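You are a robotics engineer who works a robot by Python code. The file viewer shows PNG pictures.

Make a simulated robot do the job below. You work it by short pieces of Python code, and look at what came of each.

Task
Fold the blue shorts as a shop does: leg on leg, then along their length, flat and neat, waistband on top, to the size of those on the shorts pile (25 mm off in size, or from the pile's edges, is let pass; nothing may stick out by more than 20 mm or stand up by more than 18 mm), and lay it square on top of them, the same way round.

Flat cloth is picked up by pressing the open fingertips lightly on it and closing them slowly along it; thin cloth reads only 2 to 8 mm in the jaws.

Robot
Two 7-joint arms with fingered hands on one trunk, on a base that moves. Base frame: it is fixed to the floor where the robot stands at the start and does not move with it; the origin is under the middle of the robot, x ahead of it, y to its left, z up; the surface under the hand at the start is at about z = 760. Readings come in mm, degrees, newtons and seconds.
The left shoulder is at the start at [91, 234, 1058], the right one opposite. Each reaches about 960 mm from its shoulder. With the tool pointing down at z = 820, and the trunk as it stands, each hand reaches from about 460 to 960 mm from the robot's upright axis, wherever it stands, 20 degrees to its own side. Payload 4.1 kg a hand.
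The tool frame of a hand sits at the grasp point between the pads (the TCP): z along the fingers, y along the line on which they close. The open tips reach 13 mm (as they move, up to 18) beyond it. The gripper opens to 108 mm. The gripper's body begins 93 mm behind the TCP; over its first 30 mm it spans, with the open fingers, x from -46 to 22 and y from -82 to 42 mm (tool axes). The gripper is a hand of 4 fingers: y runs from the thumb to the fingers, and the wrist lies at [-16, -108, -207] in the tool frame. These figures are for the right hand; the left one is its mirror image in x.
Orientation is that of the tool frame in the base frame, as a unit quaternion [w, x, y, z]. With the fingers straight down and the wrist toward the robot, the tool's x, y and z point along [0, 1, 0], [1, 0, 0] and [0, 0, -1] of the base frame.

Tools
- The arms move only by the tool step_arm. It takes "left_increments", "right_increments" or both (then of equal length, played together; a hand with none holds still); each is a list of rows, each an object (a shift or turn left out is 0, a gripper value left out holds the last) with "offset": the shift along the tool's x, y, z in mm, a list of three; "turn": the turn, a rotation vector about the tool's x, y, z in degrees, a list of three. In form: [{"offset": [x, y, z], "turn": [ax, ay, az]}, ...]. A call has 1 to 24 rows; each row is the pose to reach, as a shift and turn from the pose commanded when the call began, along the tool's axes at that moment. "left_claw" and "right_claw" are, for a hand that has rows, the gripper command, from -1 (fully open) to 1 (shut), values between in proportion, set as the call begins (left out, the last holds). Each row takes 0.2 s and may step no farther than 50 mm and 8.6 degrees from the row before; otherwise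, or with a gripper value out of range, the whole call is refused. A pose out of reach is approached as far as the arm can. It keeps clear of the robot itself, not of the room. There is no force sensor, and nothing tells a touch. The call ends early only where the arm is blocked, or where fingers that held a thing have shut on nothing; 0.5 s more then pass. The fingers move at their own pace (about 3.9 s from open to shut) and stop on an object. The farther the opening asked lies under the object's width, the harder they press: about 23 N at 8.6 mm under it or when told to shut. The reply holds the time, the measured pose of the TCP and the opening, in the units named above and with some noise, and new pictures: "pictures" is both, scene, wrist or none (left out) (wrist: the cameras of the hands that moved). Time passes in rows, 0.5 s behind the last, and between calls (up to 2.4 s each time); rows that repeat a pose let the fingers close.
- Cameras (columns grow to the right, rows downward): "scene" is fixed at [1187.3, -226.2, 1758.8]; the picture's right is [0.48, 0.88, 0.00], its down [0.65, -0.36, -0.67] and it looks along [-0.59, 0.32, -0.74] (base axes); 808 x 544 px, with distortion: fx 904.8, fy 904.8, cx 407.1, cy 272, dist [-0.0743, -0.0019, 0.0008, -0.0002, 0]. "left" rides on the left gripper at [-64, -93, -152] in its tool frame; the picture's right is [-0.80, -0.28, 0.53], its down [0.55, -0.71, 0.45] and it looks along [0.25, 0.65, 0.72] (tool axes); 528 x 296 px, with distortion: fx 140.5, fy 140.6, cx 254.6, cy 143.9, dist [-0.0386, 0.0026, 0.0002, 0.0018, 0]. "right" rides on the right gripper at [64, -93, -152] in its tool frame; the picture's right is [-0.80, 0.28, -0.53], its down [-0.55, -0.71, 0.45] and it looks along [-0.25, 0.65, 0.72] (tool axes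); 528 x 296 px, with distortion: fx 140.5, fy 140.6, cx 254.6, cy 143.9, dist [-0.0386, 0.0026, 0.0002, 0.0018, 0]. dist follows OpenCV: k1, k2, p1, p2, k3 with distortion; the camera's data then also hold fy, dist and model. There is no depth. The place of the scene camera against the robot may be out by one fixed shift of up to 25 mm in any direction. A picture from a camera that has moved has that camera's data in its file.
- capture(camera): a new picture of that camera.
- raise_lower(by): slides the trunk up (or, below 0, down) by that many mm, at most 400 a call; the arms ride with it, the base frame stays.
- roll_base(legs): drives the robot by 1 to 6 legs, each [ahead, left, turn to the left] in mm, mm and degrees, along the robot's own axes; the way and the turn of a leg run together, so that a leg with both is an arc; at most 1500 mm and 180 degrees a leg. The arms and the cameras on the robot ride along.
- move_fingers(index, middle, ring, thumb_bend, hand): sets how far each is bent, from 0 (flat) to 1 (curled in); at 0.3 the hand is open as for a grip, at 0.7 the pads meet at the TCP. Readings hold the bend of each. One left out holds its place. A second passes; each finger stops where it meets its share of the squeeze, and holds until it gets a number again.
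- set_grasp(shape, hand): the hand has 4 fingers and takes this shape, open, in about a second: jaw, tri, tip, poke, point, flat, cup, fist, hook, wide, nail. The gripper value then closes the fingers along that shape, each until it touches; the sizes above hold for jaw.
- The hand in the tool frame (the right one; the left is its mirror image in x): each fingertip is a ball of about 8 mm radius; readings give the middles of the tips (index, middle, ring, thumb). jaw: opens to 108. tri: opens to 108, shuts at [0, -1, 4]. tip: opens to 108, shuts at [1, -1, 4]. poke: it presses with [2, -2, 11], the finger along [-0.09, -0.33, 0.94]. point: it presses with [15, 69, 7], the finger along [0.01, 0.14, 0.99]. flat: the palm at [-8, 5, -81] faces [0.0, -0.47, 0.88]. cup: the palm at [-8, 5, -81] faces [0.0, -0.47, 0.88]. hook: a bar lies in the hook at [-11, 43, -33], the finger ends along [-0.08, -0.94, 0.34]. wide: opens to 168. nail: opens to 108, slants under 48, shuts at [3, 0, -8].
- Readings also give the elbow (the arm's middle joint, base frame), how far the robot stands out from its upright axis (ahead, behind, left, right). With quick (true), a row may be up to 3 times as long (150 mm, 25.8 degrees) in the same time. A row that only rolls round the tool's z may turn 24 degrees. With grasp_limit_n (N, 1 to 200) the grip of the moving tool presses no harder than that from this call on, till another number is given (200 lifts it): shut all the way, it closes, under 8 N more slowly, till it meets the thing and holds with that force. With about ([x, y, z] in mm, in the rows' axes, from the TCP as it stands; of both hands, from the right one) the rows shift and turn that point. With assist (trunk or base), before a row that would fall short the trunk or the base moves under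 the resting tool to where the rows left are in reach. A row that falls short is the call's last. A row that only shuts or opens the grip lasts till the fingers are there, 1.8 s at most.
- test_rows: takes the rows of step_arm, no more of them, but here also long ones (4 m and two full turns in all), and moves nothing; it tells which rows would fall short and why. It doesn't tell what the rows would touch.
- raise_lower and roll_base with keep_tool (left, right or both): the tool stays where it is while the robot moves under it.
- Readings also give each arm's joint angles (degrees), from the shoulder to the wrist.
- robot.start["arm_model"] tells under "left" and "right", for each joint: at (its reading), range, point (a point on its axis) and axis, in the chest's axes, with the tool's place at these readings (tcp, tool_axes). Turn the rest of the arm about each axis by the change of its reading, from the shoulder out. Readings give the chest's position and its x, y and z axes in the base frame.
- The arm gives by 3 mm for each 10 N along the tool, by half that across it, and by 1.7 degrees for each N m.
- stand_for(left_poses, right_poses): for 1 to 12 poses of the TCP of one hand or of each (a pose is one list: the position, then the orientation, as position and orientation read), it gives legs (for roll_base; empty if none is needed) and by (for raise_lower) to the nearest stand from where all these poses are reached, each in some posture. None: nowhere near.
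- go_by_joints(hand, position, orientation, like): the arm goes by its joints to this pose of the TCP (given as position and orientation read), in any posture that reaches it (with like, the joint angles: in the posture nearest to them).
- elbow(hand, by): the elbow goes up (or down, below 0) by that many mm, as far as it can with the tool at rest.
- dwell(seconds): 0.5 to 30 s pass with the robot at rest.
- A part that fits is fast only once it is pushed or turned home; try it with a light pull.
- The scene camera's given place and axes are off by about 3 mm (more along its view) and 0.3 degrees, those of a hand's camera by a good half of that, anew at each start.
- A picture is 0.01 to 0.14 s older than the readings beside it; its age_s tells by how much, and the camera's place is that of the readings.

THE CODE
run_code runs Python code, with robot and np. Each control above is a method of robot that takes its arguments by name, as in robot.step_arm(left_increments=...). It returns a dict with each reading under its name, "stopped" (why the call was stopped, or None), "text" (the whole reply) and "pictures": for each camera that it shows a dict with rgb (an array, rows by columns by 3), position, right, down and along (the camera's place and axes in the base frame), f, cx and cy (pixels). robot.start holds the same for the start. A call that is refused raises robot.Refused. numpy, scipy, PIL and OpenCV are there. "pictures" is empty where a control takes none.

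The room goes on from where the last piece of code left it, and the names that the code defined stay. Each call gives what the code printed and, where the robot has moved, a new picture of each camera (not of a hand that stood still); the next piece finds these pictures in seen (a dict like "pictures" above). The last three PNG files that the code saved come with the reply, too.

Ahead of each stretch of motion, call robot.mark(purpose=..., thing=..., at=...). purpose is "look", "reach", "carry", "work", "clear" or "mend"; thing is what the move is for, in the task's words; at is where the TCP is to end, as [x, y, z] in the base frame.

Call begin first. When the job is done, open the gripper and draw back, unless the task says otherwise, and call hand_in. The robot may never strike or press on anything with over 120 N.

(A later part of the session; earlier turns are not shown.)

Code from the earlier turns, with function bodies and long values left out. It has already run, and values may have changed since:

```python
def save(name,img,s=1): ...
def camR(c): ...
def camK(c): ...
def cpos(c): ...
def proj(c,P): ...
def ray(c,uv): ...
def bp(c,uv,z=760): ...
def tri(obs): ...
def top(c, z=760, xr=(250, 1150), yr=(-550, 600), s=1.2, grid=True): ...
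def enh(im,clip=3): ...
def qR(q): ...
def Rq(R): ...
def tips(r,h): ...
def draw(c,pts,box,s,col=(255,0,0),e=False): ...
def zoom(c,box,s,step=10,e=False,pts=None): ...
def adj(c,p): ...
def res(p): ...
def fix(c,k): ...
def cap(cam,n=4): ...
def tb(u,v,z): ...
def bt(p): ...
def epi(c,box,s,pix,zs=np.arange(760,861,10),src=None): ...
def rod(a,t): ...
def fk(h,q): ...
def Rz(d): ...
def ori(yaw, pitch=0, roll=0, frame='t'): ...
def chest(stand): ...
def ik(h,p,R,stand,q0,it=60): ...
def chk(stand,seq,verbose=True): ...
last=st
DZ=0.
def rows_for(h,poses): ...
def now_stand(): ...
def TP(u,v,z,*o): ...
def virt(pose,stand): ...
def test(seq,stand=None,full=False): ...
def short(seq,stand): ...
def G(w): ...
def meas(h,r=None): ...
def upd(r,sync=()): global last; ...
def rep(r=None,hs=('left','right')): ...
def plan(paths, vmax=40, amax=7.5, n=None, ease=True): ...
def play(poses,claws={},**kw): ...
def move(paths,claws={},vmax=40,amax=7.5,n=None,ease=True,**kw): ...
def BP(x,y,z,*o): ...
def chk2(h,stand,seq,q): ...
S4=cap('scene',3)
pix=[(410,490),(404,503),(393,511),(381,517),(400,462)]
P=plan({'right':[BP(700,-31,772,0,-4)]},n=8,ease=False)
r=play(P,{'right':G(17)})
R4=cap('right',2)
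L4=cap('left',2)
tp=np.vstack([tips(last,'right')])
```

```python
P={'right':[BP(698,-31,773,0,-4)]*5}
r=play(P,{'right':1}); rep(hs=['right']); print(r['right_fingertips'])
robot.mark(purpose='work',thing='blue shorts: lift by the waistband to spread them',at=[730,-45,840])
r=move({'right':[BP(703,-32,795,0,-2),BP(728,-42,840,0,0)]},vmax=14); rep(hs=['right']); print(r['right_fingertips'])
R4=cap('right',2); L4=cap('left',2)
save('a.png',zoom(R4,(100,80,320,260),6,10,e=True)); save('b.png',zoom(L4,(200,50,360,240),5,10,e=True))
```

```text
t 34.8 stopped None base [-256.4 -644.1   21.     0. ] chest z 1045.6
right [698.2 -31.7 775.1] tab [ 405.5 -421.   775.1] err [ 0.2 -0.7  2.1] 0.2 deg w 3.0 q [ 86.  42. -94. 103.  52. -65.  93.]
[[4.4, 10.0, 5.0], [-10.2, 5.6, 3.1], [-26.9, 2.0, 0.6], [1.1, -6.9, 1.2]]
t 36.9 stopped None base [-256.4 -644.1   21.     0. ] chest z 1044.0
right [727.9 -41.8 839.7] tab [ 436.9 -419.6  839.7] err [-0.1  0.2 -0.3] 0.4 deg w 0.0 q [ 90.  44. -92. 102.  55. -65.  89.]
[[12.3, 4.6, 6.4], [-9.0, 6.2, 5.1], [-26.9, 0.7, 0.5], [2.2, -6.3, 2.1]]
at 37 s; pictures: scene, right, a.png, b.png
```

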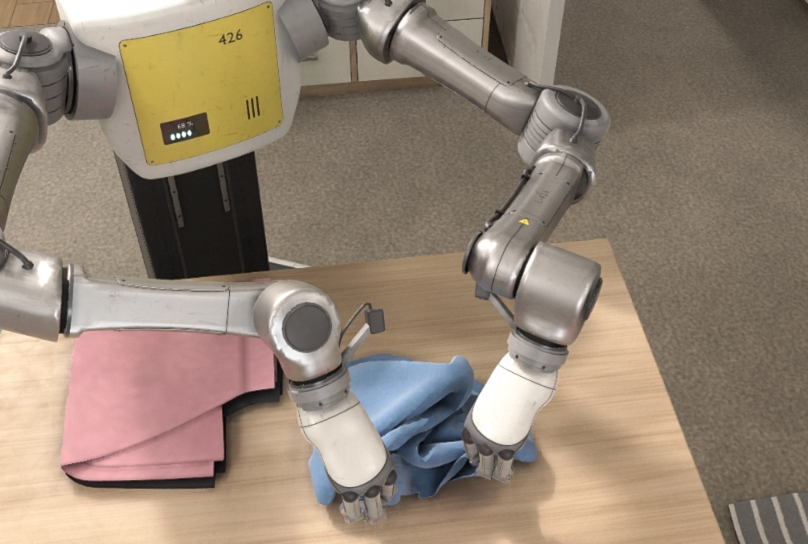

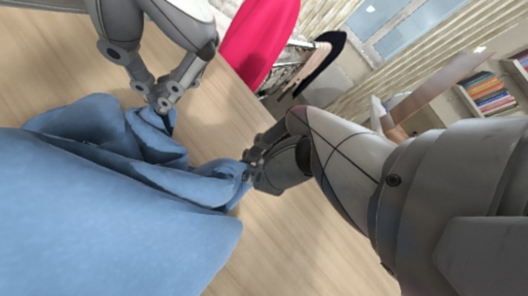

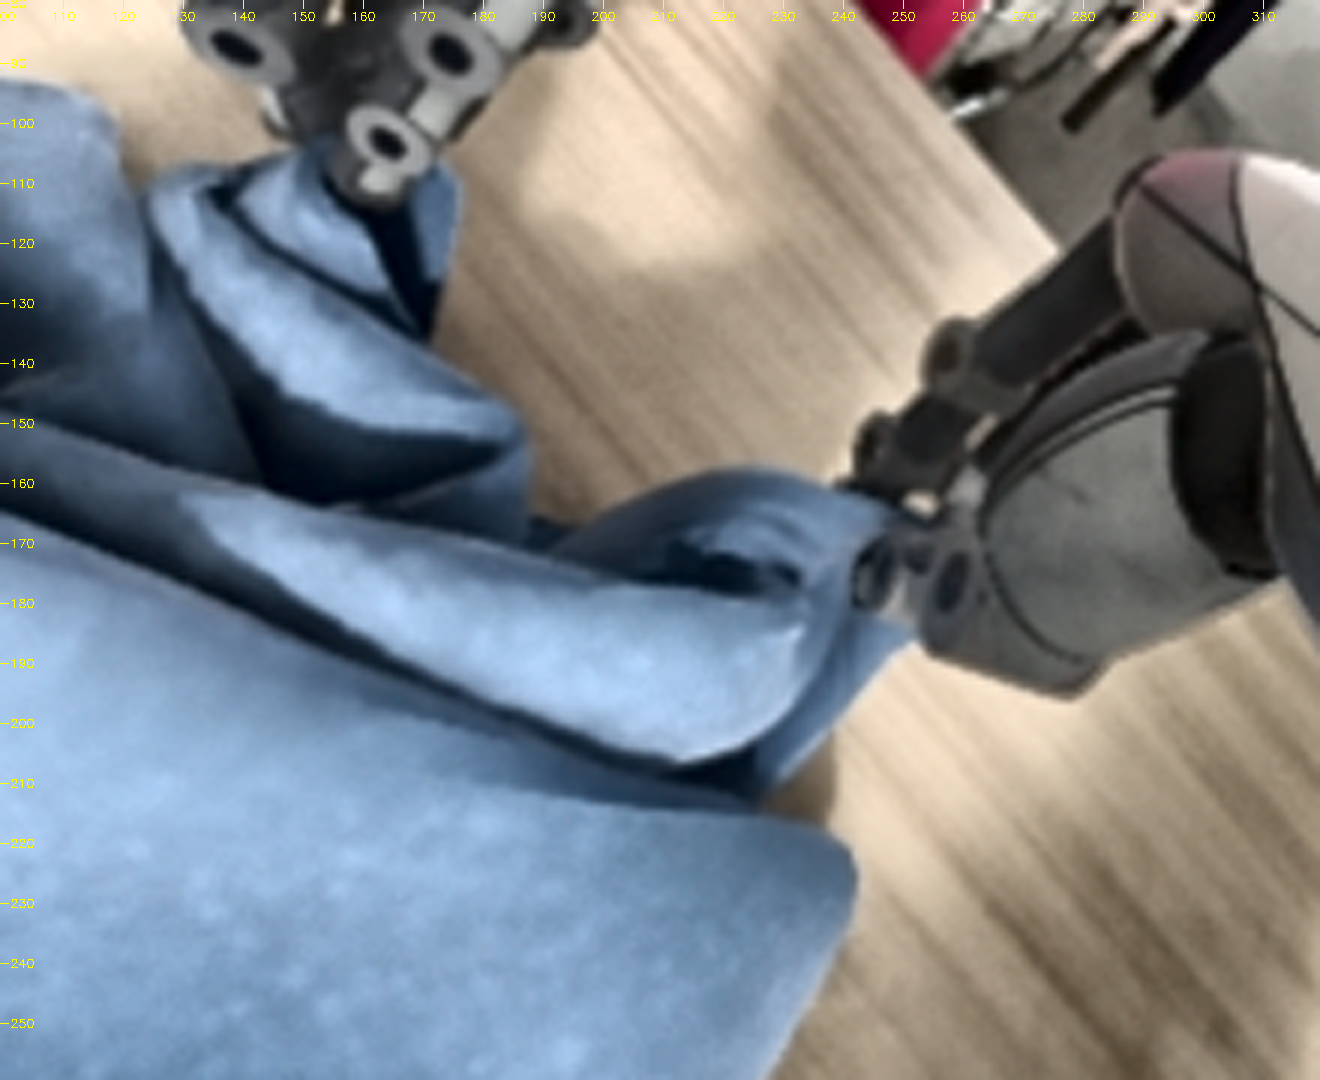

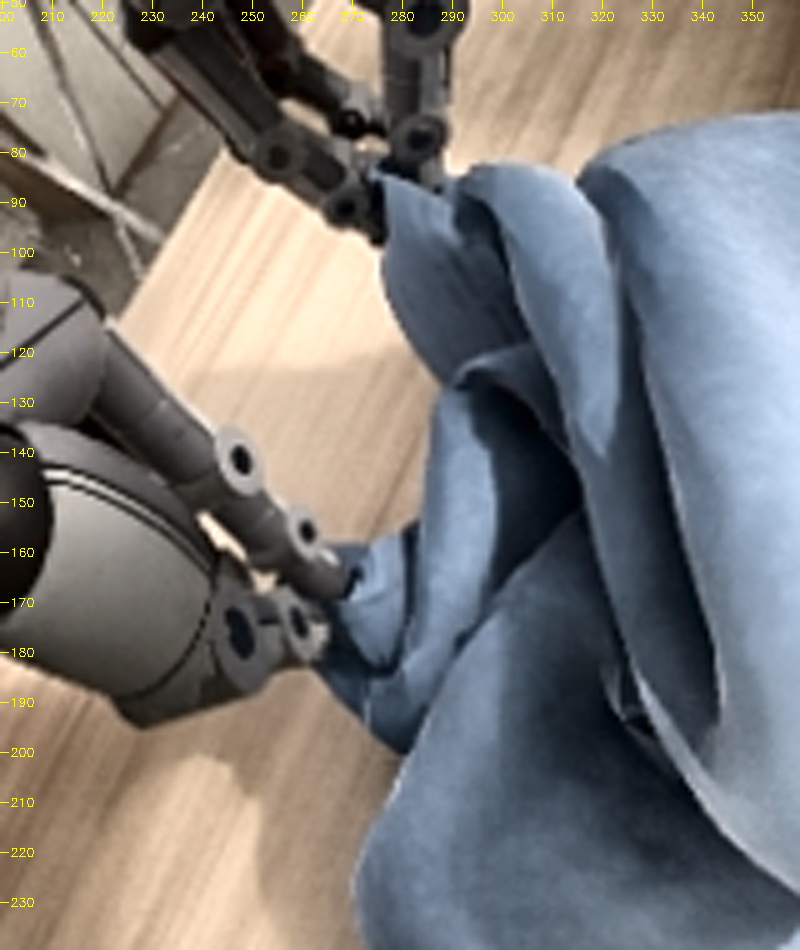

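```python
robot.mark(purpose='work',thing='blue shorts: lift by the waistband to spread them',at=list(map(float,tb(480,-490,1130))))
pa={'left':[TP(420,-250,960,-15),TP(390,-205,1130,10,10)],'right':[TP(465,-455,960,21),TP(480,-490,1130,22,10)]}
print(test(pa))
r=move(pa,vmax=22); rep(); print(r['left_fingertips'],r['right_fingertips'])
R4=cap('right',2); L4=cap('left',2); S4=cap('scene',3)
save('a.png',zoom(R4,(0,0,330,296),3,20)); save('b.png',zoom(L4,(200,0,528,296),3,20)); save('c.png',zoom(S4,(200,150,700,544),3,20))
```

```text
every row is in reach
left fingertips at the last pose, as now bent (base frame): [[763.0, 161.0, 1127.0], [758.0, 185.0, 1128.0], [766.0, 200.0, 1131.0], [754.0, 174.0, 1127.0]]
right fingertips at the last pose, as now bent (base frame): [[748.0, -110.0, 1126.0], [750.0, -132.0, 1126.0], [744.0, -150.0, 1130.0], [737.0, -121.0, 1127.0]]
t 40.6 stopped None base [-256.4 -644.1   21.     0. ] chest z 1043.3
left [ 759.1  166.2 1131.7] tab [ 390.4 -214.4 1131.7] err [-3.1 -8.9  1.7] 0.6 deg w 0.0 q [ 90.  50. -49.  93.  64. -85.  46.]
right [ 742.1 -115.8 1131.5] tab [ 477.  -483.4 1131.5] err [-0.4  7.3  1.5] 0.4 deg w 0.0 q [109.  59. -81.  99.  74. -71.  69.]
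[[-13.9, 8.8, 5.9], [11.3, -5.6, 0.7], [27.1, -0.5, 0.3], [-2.0, -2.4, 1.2]] [[14.0, 7.2, 4.5], [-9.0, 6.2, 5.1], [-26.9, 0.7, 0.5], [1.6, -4.9, 2.0]]
at 44 s; pictures: scene, right, left, a.png, b.png, c.png
```

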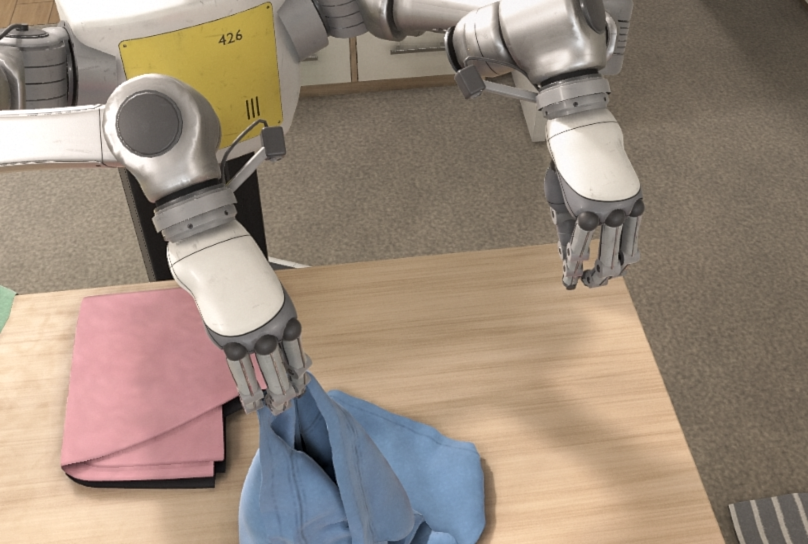

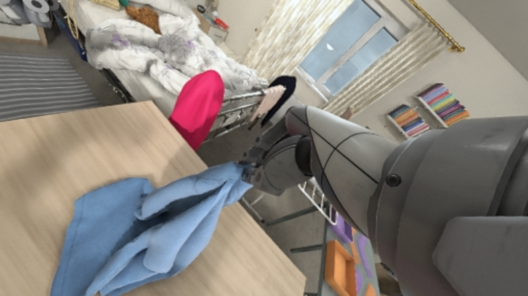

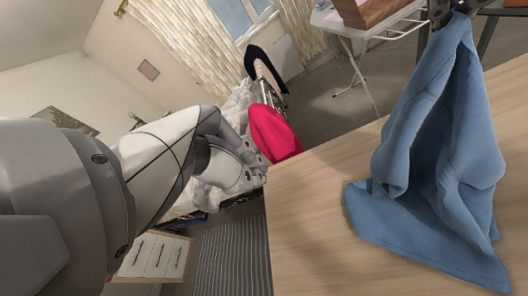

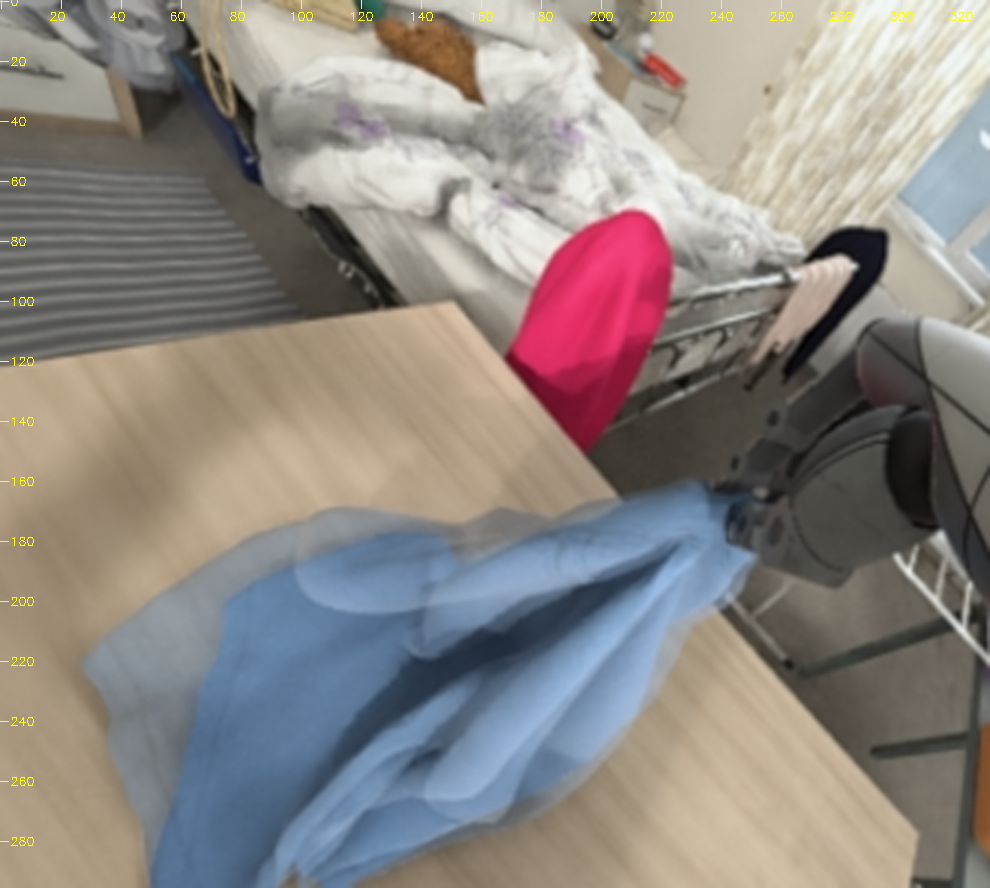

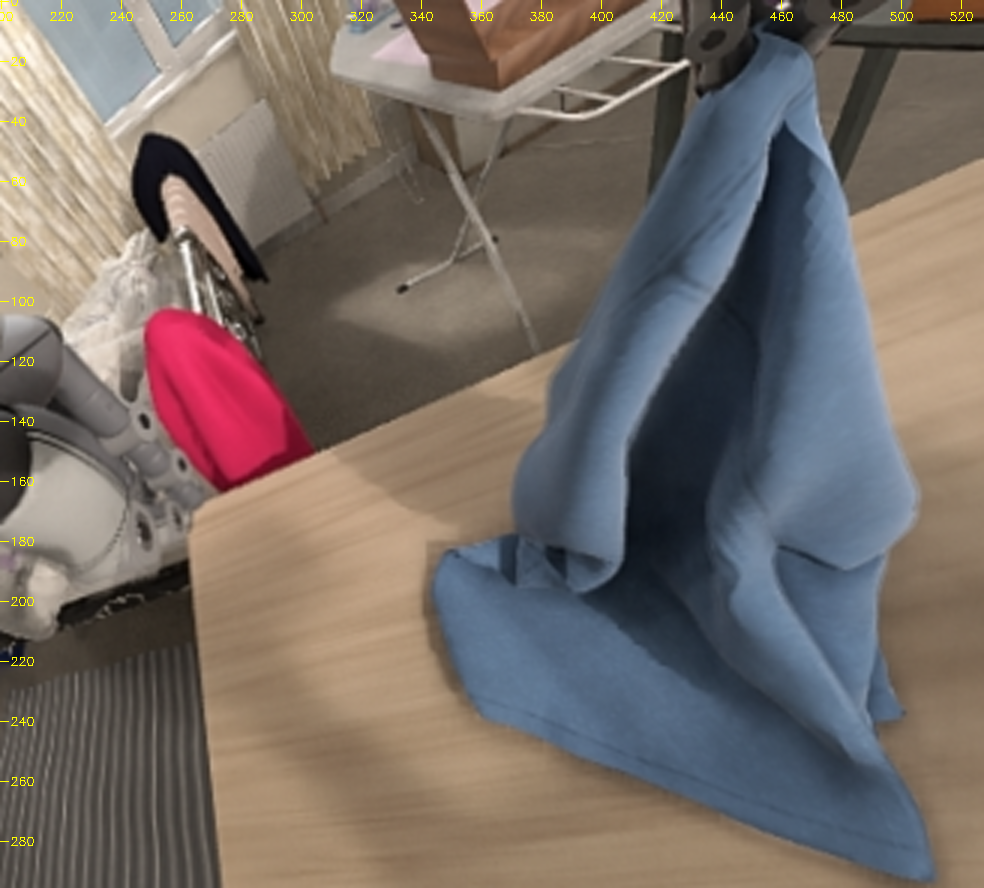

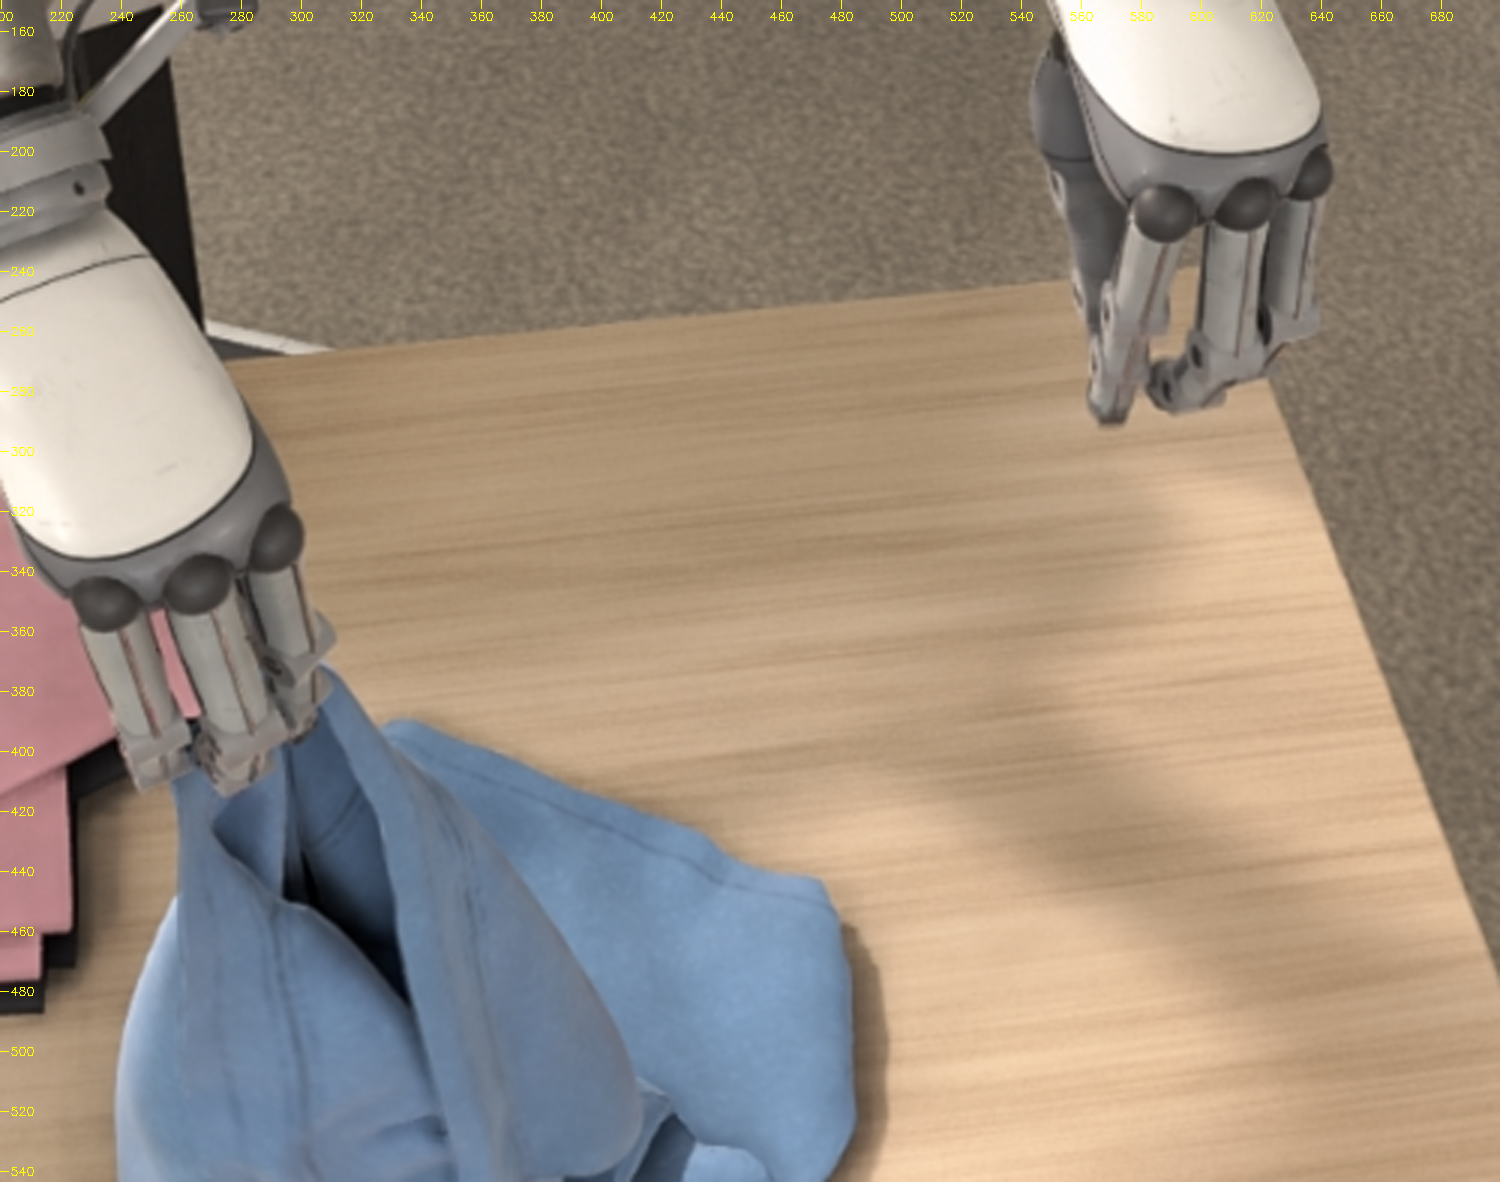

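```python
R5=cap('right',5); L5=cap('left',5); S5=cap('scene',5)
save('a.png',zoom(R5,(30,140,280,296),6,20,e=True)); save('b.png',zoom(L5,(330,0,528,296),5,20,e=True)); save('c.png',zoom(S5,(220,350,500,544),5,20,e=True))
```

```text
at 45 s; pictures: a.png, b.png, c.png
```

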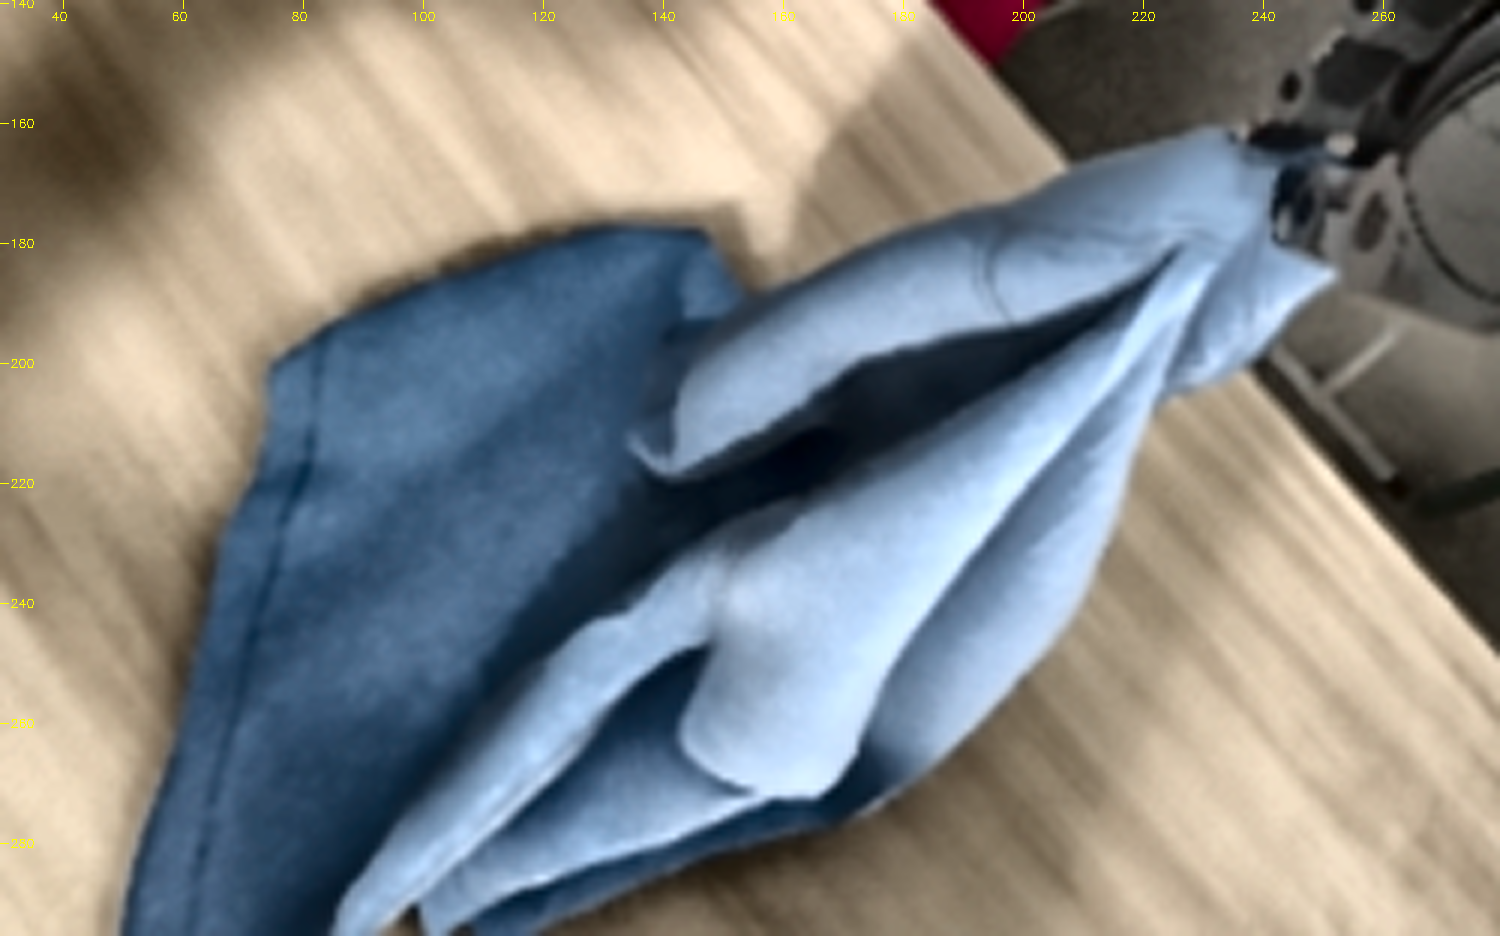

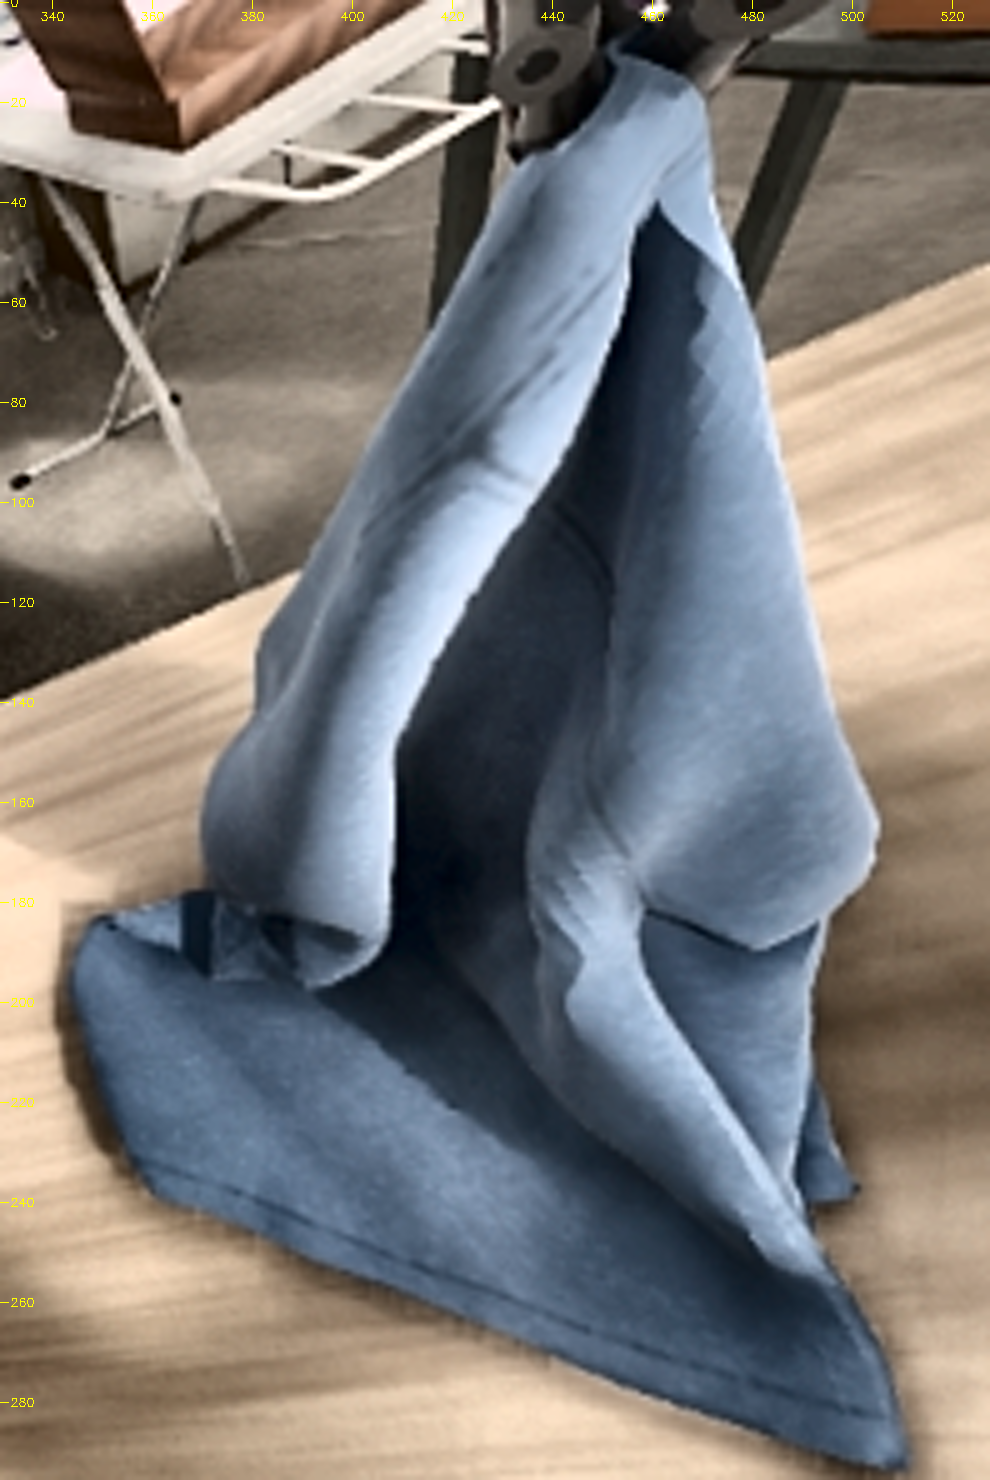

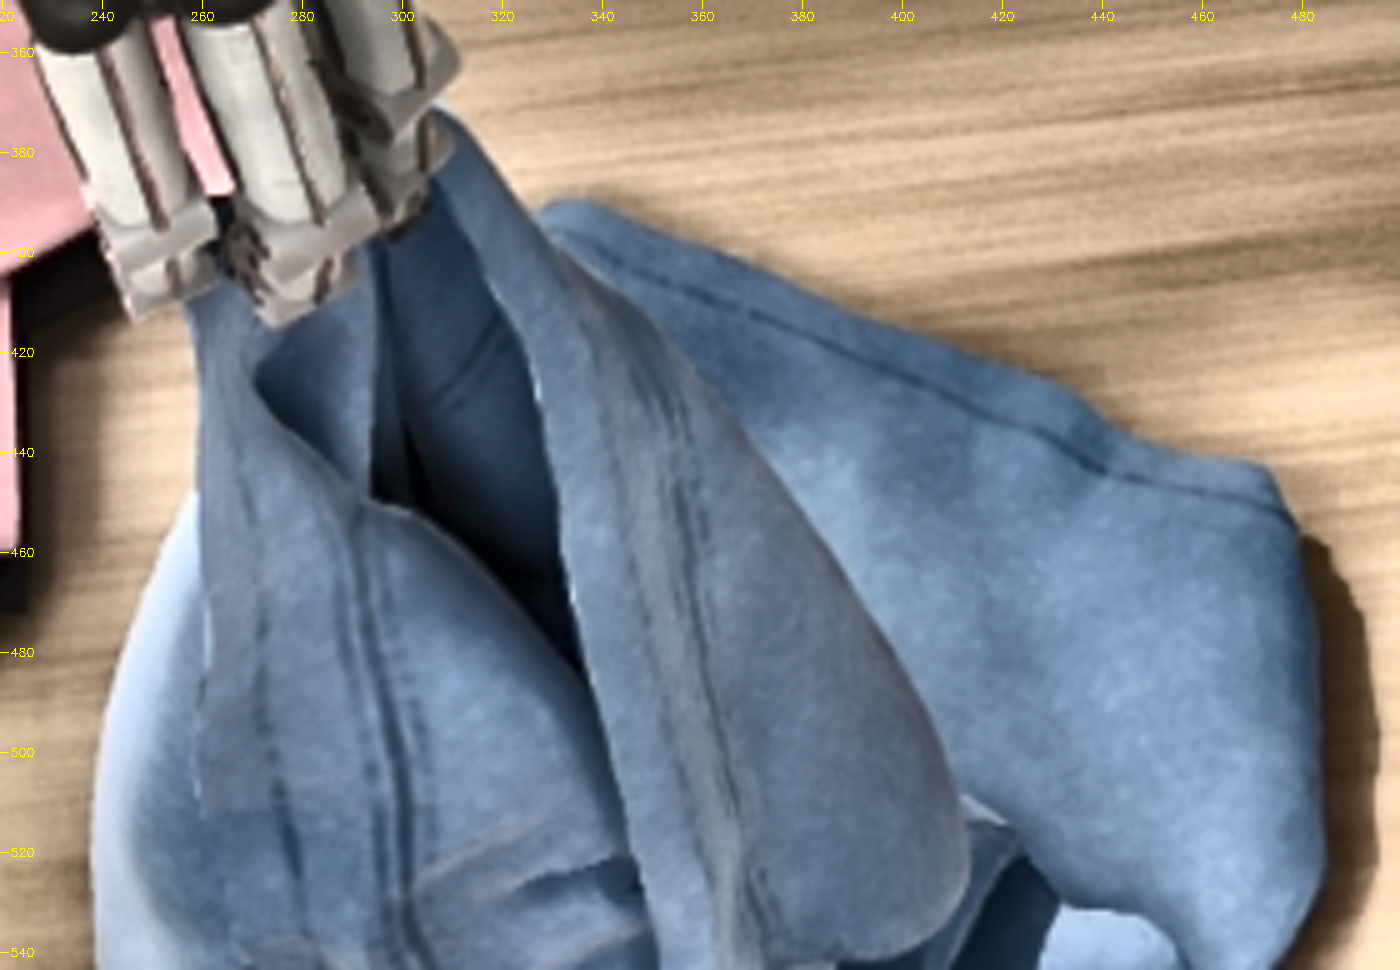

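```python
print('flute bottom',tri([(L5,(407,186)),(R5,(142,219))]))
print('seam',tri([(L5,(425,92)),(R5,(192.5,179))]))
print('hem outer',tri([(L5,(359,237)),(R5,(74.5,200.5)),(S5,(474,443))]))
print('hem inner',tri([(L5,(511,293)),(S5,(332,390))]))
print('crotch',tri([(L5,(457.5,181)),(R5,(148,247))]))
pix=[(260,510),(348,544),(333,470),(412,520)]
save('a.png',epi(L5,(330,0,528,296),4,pix,np.arange(780,1121,20),src=S5)); save('b.png',epi(R5,(30,100,300,296),5,pix,np.arange(780,1121,20),src=S5))
ns=now_stand()
for dz in (0,200,350):
  for z in (1250,1400):
    for yaw in (90,120,150):
        print(dz,z,yaw,short({'right':[BP(680,-100,z,yaw/2,10),BP(620,-80,z,yaw,10)]},ns[:3]+(dz,)))
```

```text
flute bottom (array([705.33, -27.27, 842.5 ]), [np.float64(1.4), np.float64(1.4)])
seam (array([ 730.24,  -66.7 , 1065.27]), [np.float64(0.5), np.float64(0.5)])
hem outer (array([694.2 , 124.21, 777.14]), [np.float64(3.0), np.float64(2.4), np.float64(0.7)])
hem inner (array([528.66,   3.91, 769.72]), [np.float64(2.0), np.float64(2.0)])
crotch (array([660.13, -70.95, 880.  ]), [np.float64(0.1), np.float64(0.1)])
0 1250 90 {}
0 1250 120 {}
0 1250 150 {'r': 'row 2 (row 2: joint 6 at its end (1 is at the shoulder); short by 33.0 mm and 39.0 degrees; the last pose is i'}
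0 1400 90 {'r': 'row 2 (row 2: the arm is stretched; short by 30.0 mm and 23.0 degrees; the last pose is in reach with the trun'}
0 1400 120 {'r': 'row 1, 2 (row 1: the arm is stretched; short by 12.0 mm and 3.0 degrees; the last pose is in reach with the tr'}
0 1400 150 {'r': 'row 1, 2 (row 1: the arm is stretched; short by 40.0 mm and 10.0 degrees; the last pose is in reach with the t'}
200 1250 90 {}
200 1250 120 {}
200 1250 150 {}
200 1400 90 {}
200 1400 120 {}
200 1400 150 {'r': 'row 2 (row 2: joint 6 at its end (1 is at the shoulder); short by 21.0 mm and 27.0 degrees; the last pose is i'}
350 1250 90 {}
350 1250 120 {}
350 1250 150 {}
350 1400 90 {}
350 1400 120 {}
350 1400 150 {}
at 45 s; pictures: scene, a.png, b.png
```

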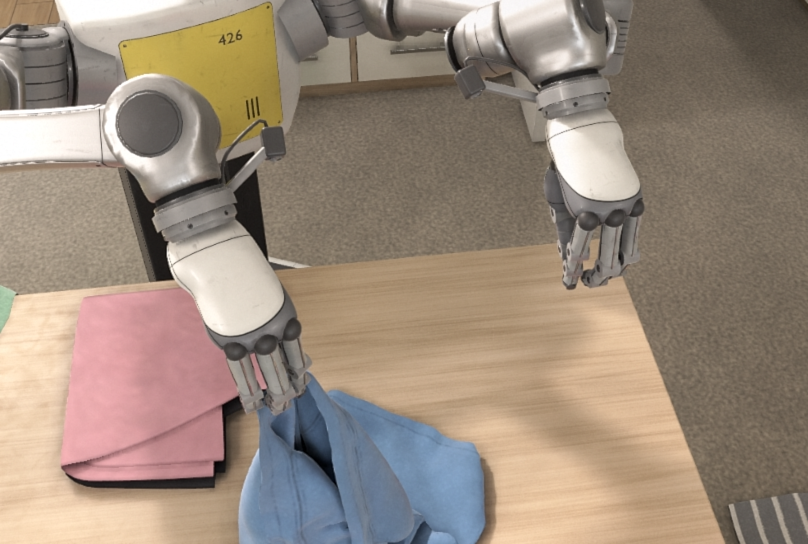

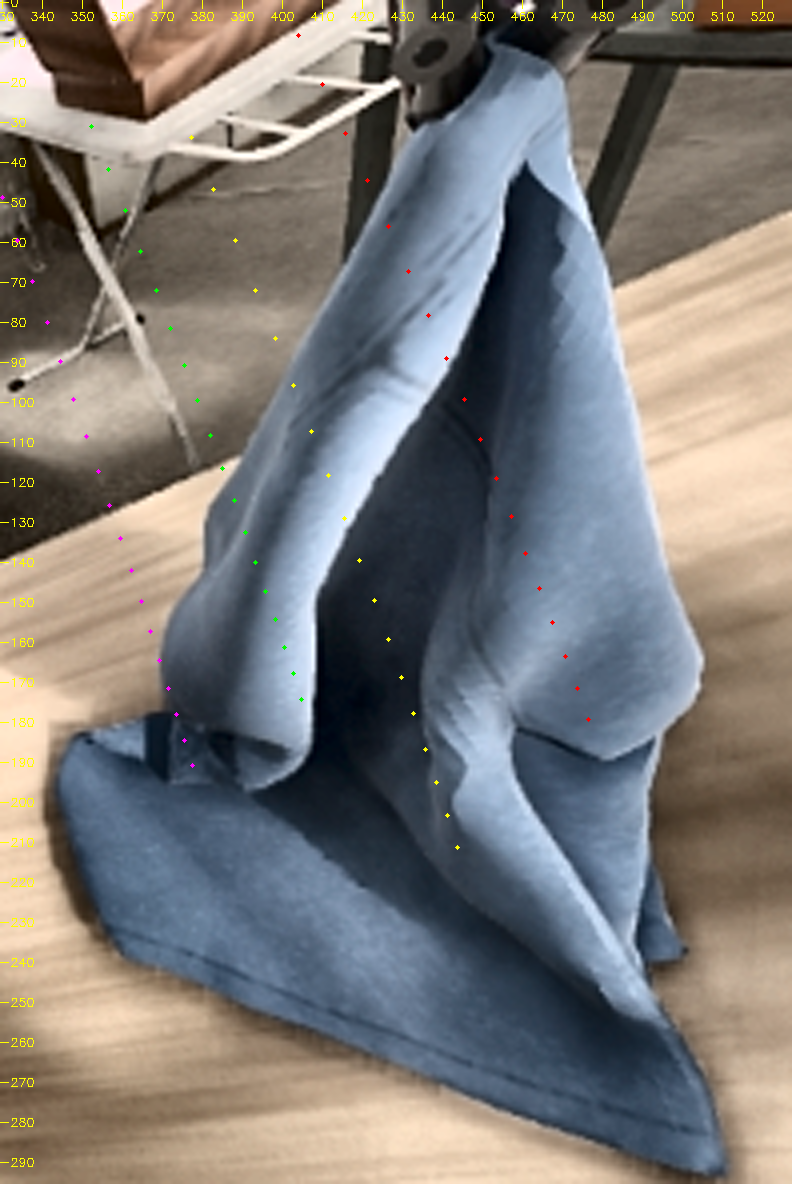

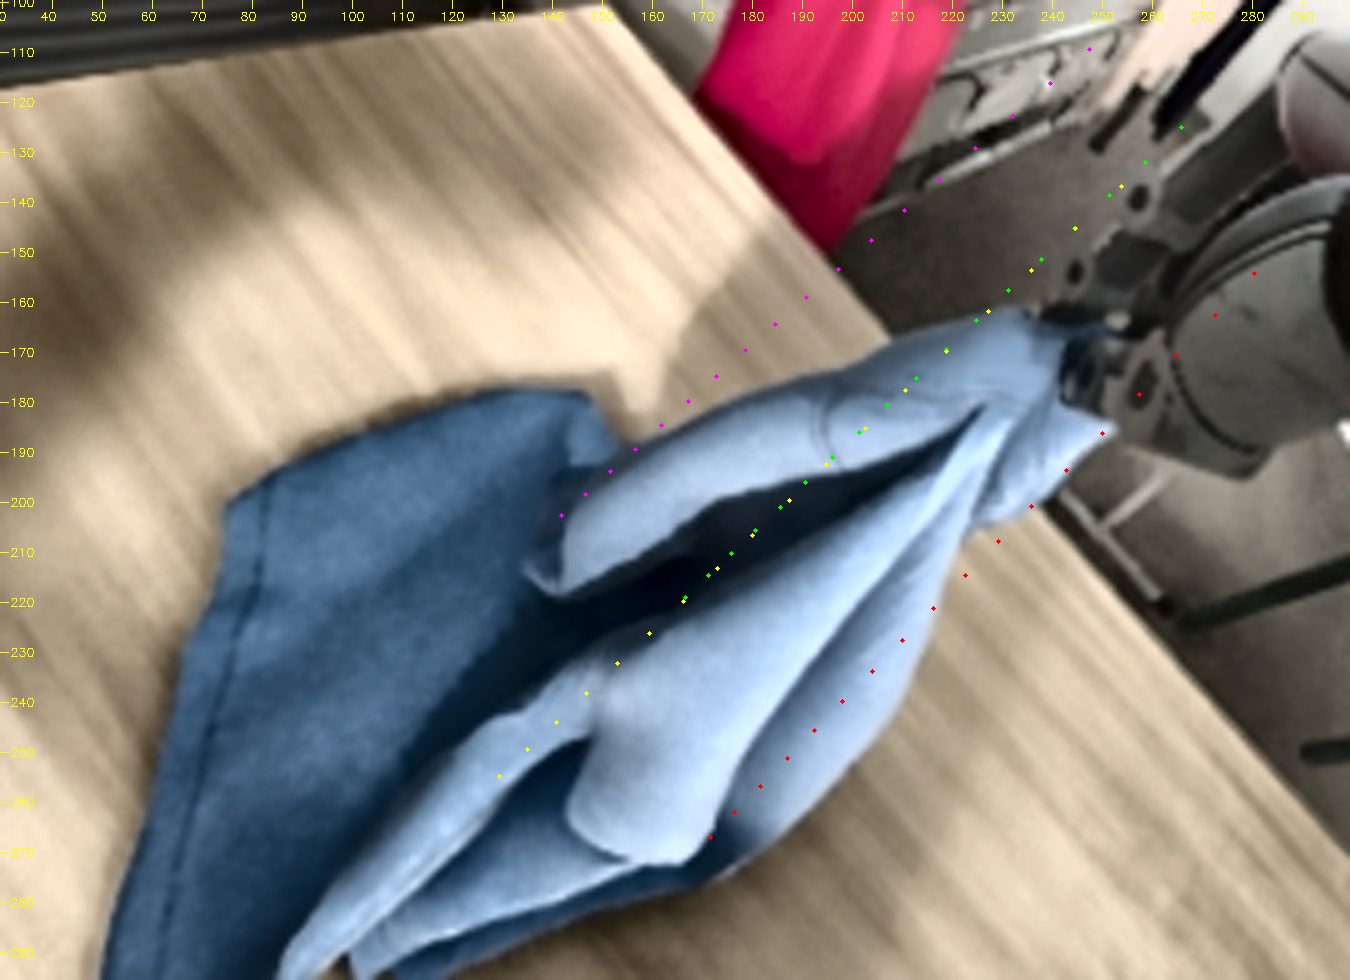

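```python
robot.mark(purpose='mend',thing='blue shorts: take the slipped waistband corner again',at=[680,0,1340])
r=upd(robot.raise_lower(by=200),('left','right')); DZ+=200; rep()
pa={'right':[BP(715,-55,1340,65,10),BP(680,0,1340,130,10)],'left':[BP(740,260,1230,-10,5,-35),BP(690,300,1090,-10,0,-70)]}
print(test(pa))
if 'every row' in test(pa):
    r=move(pa,{'left':G(70)},amax=6.5); rep()
    upd(robot.dwell(seconds=1.0))
    R5=cap('right',3); L5=cap('left',3); S5=cap('scene',3)
    save('a.png',zoom(R5,(0,60,330,296),4,20,e=True)); save('b.png',zoom(L5,(200,0,528,296),4,20,e=True)); save('c.png',zoom(S5,(250,60,600,544),3,20,e=True))
```

```text
t 48.0 stopped None base [-256.5 -644.2   21.   200. ] chest z 1243.0
left [ 761.6  173.8 1329.8] tab [ 389.9 -206.5 1329.8] err [0. 0. 0.] 0.0 deg w 0.0 q [ 90.  50. -49.  92.  64. -85.  46.]
right [ 744.3 -122.9 1329.3] tab [ 481.6 -489.2 1329.3] err [0. 0. 0.] 0.0 deg w 0.0 q [109.  60. -82. 100.  74. -71.  68.]
right hand would fall short: row 2 (row 2: joint 6 at its end (1 is at the shoulder); short by 10.0 mm and 11.0 degrees; the last pose is in reach with the trunk moved by 100.0 mm; with assist the robot looks for a place from which the rows are in reach)
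left fingertips at the last pose, as now bent (base frame): [[689.0, 293.0, 1098.0], [692.0, 299.0, 1080.0], [695.0, 308.0, 1066.0], [680.0, 298.0, 1091.0]]
right fingertips at the last pose, as now bent (base frame): [[664.0, -4.0, 1337.0], [680.0, 11.0, 1337.0], [698.0, 18.0, 1340.0], [680.0, -6.0, 1338.0]]
at 49 s; pictures: scene, right, left
```

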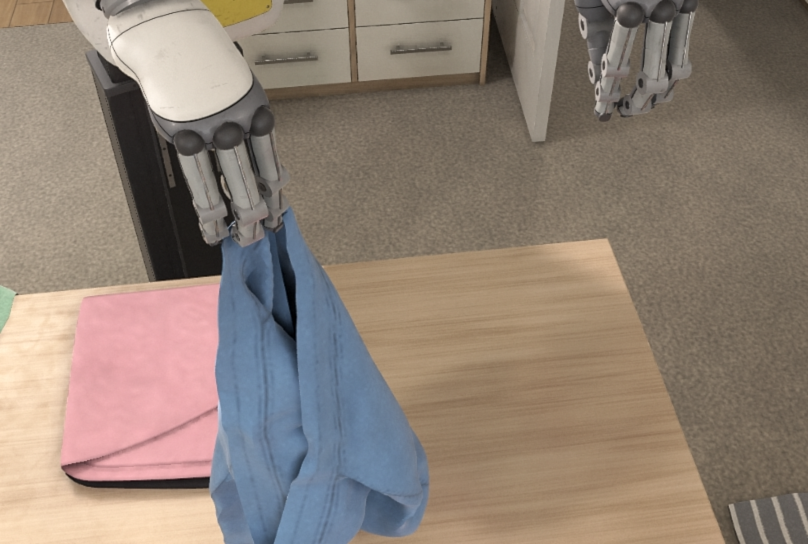

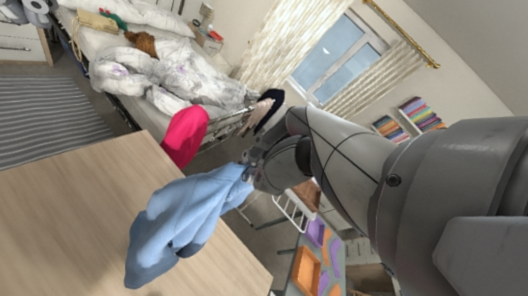

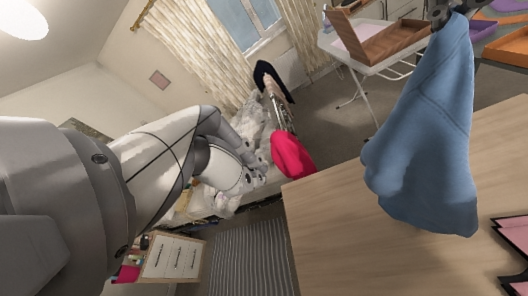

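```python
R5=cap('right',4); L5=cap('left',4); S5=cap('scene',4)
save('a.png',zoom(R5,(100,130,290,296),6,20,e=True)); save('b.png',zoom(L5,(340,0,510,250),5,20,e=True)); save('c.png',zoom(S5,(180,190,460,544),4,20,e=True))
```

```text
at 50 s; pictures: a.png, b.png, c.png
```

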